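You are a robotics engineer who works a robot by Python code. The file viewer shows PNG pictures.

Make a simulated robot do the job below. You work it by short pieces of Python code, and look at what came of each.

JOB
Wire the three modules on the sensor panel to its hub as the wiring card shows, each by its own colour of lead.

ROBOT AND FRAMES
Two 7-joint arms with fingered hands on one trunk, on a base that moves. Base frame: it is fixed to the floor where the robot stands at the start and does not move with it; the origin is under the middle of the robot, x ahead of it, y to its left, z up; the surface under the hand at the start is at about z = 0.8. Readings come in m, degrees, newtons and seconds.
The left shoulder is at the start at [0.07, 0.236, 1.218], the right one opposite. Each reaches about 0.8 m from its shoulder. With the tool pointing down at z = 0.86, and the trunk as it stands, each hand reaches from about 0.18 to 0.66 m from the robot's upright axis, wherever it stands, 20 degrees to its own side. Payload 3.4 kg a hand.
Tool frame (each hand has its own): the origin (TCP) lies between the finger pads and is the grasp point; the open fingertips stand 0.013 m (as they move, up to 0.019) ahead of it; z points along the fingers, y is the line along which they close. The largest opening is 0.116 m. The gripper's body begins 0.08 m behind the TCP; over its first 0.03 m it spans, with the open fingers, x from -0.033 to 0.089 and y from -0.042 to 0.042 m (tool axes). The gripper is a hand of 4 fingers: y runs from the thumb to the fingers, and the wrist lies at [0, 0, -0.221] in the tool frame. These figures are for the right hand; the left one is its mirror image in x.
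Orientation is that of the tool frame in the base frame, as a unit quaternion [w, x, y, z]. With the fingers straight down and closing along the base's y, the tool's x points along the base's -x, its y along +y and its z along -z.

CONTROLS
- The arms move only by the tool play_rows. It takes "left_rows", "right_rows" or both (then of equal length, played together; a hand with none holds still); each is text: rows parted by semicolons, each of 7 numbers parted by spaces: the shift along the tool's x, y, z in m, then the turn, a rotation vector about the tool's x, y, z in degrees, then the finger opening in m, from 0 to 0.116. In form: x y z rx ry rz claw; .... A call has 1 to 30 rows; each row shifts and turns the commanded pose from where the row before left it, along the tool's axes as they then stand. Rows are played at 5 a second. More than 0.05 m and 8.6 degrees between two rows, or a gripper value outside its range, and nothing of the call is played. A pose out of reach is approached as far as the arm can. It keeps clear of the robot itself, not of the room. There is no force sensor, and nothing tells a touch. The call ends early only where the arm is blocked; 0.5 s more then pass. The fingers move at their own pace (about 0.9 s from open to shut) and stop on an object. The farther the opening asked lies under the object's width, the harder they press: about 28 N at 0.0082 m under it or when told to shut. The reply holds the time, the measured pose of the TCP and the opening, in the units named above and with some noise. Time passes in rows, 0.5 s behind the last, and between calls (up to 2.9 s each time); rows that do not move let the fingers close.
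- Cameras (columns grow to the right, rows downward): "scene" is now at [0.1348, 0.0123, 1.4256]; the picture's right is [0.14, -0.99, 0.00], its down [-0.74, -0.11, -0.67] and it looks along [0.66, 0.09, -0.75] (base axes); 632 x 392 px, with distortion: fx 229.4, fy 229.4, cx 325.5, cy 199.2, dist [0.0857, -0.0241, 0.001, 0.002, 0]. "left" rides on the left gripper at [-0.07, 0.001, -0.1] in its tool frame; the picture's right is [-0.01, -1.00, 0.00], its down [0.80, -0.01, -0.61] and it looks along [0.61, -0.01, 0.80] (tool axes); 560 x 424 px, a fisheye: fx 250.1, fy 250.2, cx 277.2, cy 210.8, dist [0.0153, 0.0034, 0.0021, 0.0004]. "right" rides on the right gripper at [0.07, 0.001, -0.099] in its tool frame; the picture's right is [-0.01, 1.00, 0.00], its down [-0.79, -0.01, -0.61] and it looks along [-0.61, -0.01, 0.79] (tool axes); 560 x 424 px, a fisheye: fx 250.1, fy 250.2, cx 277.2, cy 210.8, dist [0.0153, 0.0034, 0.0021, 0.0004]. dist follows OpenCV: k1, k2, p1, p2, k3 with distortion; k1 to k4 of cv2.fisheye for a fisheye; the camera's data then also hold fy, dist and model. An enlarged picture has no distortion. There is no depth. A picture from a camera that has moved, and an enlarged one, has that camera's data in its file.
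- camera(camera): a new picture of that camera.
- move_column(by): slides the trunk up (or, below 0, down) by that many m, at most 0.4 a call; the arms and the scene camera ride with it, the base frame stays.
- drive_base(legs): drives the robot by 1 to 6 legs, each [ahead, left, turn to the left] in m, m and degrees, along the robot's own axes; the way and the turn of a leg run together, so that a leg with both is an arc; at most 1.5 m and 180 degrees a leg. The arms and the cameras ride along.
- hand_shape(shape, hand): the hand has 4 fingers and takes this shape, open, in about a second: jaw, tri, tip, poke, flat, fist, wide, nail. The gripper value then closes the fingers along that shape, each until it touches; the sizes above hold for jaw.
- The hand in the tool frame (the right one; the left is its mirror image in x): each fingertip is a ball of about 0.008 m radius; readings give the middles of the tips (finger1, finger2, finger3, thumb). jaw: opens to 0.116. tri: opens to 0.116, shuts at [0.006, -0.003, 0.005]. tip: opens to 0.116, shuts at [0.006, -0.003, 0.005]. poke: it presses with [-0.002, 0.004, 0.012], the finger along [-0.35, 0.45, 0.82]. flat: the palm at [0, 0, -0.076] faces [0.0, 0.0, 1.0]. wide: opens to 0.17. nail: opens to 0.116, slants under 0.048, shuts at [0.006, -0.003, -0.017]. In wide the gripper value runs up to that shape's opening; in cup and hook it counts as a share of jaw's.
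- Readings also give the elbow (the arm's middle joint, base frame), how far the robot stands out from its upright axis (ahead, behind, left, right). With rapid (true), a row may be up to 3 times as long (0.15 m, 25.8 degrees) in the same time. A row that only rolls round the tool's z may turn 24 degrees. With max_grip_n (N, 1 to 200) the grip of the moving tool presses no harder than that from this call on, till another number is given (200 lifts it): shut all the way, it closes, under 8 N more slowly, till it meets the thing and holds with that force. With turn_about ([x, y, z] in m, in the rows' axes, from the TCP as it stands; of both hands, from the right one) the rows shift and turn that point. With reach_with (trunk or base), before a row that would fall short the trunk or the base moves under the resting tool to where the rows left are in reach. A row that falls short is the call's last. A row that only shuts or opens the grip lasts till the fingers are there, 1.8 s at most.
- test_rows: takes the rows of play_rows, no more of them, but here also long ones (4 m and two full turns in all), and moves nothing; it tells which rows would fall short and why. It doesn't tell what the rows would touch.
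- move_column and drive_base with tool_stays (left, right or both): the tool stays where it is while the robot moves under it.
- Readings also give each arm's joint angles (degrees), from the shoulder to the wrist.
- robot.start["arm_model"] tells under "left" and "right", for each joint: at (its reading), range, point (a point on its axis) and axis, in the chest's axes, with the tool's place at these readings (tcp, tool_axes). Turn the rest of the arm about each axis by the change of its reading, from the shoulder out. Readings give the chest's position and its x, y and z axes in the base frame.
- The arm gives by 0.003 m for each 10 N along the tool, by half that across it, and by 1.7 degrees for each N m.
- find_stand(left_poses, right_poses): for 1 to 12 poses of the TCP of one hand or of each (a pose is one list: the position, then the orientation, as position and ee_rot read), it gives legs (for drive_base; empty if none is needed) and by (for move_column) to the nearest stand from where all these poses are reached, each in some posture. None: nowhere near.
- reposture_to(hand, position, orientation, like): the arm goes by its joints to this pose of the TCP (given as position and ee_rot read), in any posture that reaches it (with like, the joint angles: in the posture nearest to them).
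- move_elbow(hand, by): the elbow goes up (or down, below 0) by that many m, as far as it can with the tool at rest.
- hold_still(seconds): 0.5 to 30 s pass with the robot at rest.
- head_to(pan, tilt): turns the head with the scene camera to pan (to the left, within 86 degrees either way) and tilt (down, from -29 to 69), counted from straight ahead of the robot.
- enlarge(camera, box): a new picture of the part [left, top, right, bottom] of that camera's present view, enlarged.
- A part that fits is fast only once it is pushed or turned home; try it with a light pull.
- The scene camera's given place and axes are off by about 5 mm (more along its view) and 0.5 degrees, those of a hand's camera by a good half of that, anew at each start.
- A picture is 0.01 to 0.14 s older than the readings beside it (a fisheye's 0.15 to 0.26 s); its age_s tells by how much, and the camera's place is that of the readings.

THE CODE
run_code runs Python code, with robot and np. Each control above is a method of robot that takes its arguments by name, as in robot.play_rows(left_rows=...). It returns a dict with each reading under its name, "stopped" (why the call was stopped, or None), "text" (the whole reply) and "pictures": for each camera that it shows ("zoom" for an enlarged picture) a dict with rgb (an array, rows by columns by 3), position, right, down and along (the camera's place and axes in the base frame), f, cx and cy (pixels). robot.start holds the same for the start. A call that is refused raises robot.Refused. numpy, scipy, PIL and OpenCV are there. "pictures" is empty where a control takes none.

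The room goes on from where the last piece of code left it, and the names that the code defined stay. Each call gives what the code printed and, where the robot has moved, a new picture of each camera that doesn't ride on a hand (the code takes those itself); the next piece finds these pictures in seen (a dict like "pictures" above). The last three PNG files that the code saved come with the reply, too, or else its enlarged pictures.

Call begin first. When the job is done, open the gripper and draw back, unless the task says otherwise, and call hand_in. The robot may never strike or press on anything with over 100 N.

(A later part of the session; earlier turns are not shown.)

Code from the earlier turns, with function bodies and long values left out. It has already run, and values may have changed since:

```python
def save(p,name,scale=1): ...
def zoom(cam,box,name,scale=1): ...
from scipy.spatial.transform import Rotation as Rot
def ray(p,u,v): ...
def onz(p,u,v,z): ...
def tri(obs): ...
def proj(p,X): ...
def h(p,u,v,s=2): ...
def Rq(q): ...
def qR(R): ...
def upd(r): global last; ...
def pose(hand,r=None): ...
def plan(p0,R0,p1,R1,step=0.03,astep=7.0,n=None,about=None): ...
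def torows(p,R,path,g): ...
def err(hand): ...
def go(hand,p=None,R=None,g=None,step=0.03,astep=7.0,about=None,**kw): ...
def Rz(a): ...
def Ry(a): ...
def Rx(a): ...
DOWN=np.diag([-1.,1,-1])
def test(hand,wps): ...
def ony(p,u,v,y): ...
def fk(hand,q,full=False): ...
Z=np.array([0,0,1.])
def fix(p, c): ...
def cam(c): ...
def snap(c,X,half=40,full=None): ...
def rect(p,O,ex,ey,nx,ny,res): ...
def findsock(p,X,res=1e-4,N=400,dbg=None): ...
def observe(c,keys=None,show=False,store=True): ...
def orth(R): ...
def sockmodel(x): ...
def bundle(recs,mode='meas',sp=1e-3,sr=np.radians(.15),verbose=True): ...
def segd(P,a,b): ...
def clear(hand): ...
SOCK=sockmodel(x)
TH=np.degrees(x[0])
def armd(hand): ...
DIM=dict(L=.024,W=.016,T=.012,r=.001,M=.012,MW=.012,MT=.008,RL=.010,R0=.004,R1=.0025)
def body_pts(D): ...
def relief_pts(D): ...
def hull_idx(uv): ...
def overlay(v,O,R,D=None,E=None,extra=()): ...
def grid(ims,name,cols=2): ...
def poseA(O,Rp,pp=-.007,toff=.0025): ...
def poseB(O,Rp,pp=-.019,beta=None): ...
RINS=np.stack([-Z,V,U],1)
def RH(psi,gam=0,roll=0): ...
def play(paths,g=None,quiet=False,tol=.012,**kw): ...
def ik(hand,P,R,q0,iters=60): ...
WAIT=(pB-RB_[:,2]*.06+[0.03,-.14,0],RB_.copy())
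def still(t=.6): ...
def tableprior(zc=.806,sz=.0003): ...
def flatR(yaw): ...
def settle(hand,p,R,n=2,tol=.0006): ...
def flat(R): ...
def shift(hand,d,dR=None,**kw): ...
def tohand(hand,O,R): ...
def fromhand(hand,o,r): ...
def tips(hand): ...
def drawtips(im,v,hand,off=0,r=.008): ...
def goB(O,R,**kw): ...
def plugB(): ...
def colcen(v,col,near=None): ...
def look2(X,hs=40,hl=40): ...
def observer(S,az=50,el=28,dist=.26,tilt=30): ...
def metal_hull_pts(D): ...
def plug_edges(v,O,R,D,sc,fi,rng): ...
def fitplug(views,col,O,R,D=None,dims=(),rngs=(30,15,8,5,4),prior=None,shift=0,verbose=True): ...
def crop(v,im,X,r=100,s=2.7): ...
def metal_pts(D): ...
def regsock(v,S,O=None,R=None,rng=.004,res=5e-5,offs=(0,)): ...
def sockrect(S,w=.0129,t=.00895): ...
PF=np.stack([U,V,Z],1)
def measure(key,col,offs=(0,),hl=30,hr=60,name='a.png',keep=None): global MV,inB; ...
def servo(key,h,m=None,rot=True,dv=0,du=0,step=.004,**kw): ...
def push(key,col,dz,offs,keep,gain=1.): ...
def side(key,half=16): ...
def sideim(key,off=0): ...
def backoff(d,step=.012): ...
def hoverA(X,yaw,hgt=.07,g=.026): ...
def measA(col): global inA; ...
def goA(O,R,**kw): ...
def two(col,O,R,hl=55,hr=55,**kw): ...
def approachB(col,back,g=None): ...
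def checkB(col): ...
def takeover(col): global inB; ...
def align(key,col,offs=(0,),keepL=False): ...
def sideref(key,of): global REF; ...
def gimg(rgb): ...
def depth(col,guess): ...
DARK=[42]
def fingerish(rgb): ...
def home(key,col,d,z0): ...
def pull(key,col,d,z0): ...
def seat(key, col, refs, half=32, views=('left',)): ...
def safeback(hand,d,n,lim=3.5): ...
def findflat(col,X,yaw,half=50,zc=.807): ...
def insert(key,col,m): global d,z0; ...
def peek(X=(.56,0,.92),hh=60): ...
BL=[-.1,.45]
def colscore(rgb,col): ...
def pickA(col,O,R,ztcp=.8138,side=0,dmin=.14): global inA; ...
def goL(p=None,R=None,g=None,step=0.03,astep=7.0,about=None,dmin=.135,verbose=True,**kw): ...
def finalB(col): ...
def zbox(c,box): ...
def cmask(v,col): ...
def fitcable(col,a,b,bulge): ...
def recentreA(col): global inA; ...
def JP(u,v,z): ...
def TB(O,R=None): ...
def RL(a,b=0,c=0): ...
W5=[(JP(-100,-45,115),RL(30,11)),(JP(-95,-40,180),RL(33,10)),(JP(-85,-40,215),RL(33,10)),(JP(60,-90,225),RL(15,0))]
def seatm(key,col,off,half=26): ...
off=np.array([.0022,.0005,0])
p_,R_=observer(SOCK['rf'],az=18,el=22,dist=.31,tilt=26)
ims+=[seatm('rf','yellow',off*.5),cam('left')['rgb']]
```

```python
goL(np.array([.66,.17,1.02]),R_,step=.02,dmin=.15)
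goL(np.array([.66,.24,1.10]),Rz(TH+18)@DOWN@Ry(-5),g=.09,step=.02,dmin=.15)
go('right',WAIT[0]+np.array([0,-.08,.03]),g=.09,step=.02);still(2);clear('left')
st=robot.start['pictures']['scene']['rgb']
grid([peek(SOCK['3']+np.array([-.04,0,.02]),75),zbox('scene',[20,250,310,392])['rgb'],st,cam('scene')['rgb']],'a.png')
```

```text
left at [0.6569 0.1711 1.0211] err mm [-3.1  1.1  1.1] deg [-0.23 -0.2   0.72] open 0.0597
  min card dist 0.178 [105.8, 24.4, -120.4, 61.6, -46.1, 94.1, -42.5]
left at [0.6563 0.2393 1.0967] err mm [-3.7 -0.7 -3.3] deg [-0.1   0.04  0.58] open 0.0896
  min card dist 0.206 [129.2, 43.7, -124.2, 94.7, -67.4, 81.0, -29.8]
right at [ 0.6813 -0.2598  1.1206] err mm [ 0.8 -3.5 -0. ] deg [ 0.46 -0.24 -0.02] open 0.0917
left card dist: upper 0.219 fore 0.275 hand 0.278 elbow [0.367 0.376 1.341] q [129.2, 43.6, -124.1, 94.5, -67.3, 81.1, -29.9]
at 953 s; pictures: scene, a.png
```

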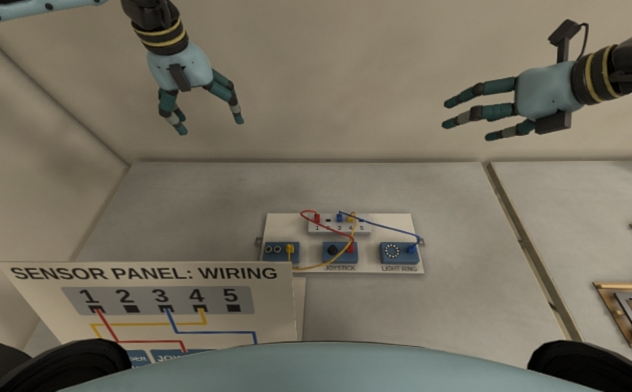

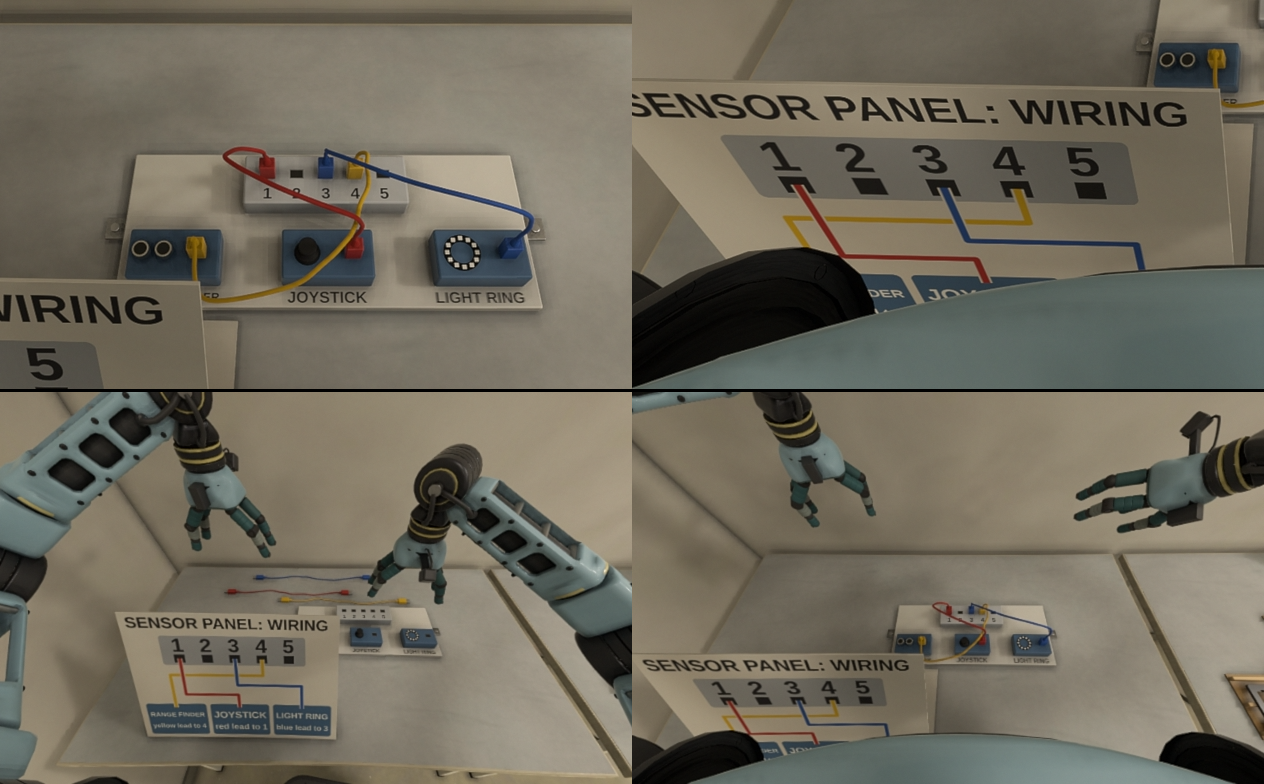

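Request:
hand_in()

```text
Handed in.
```

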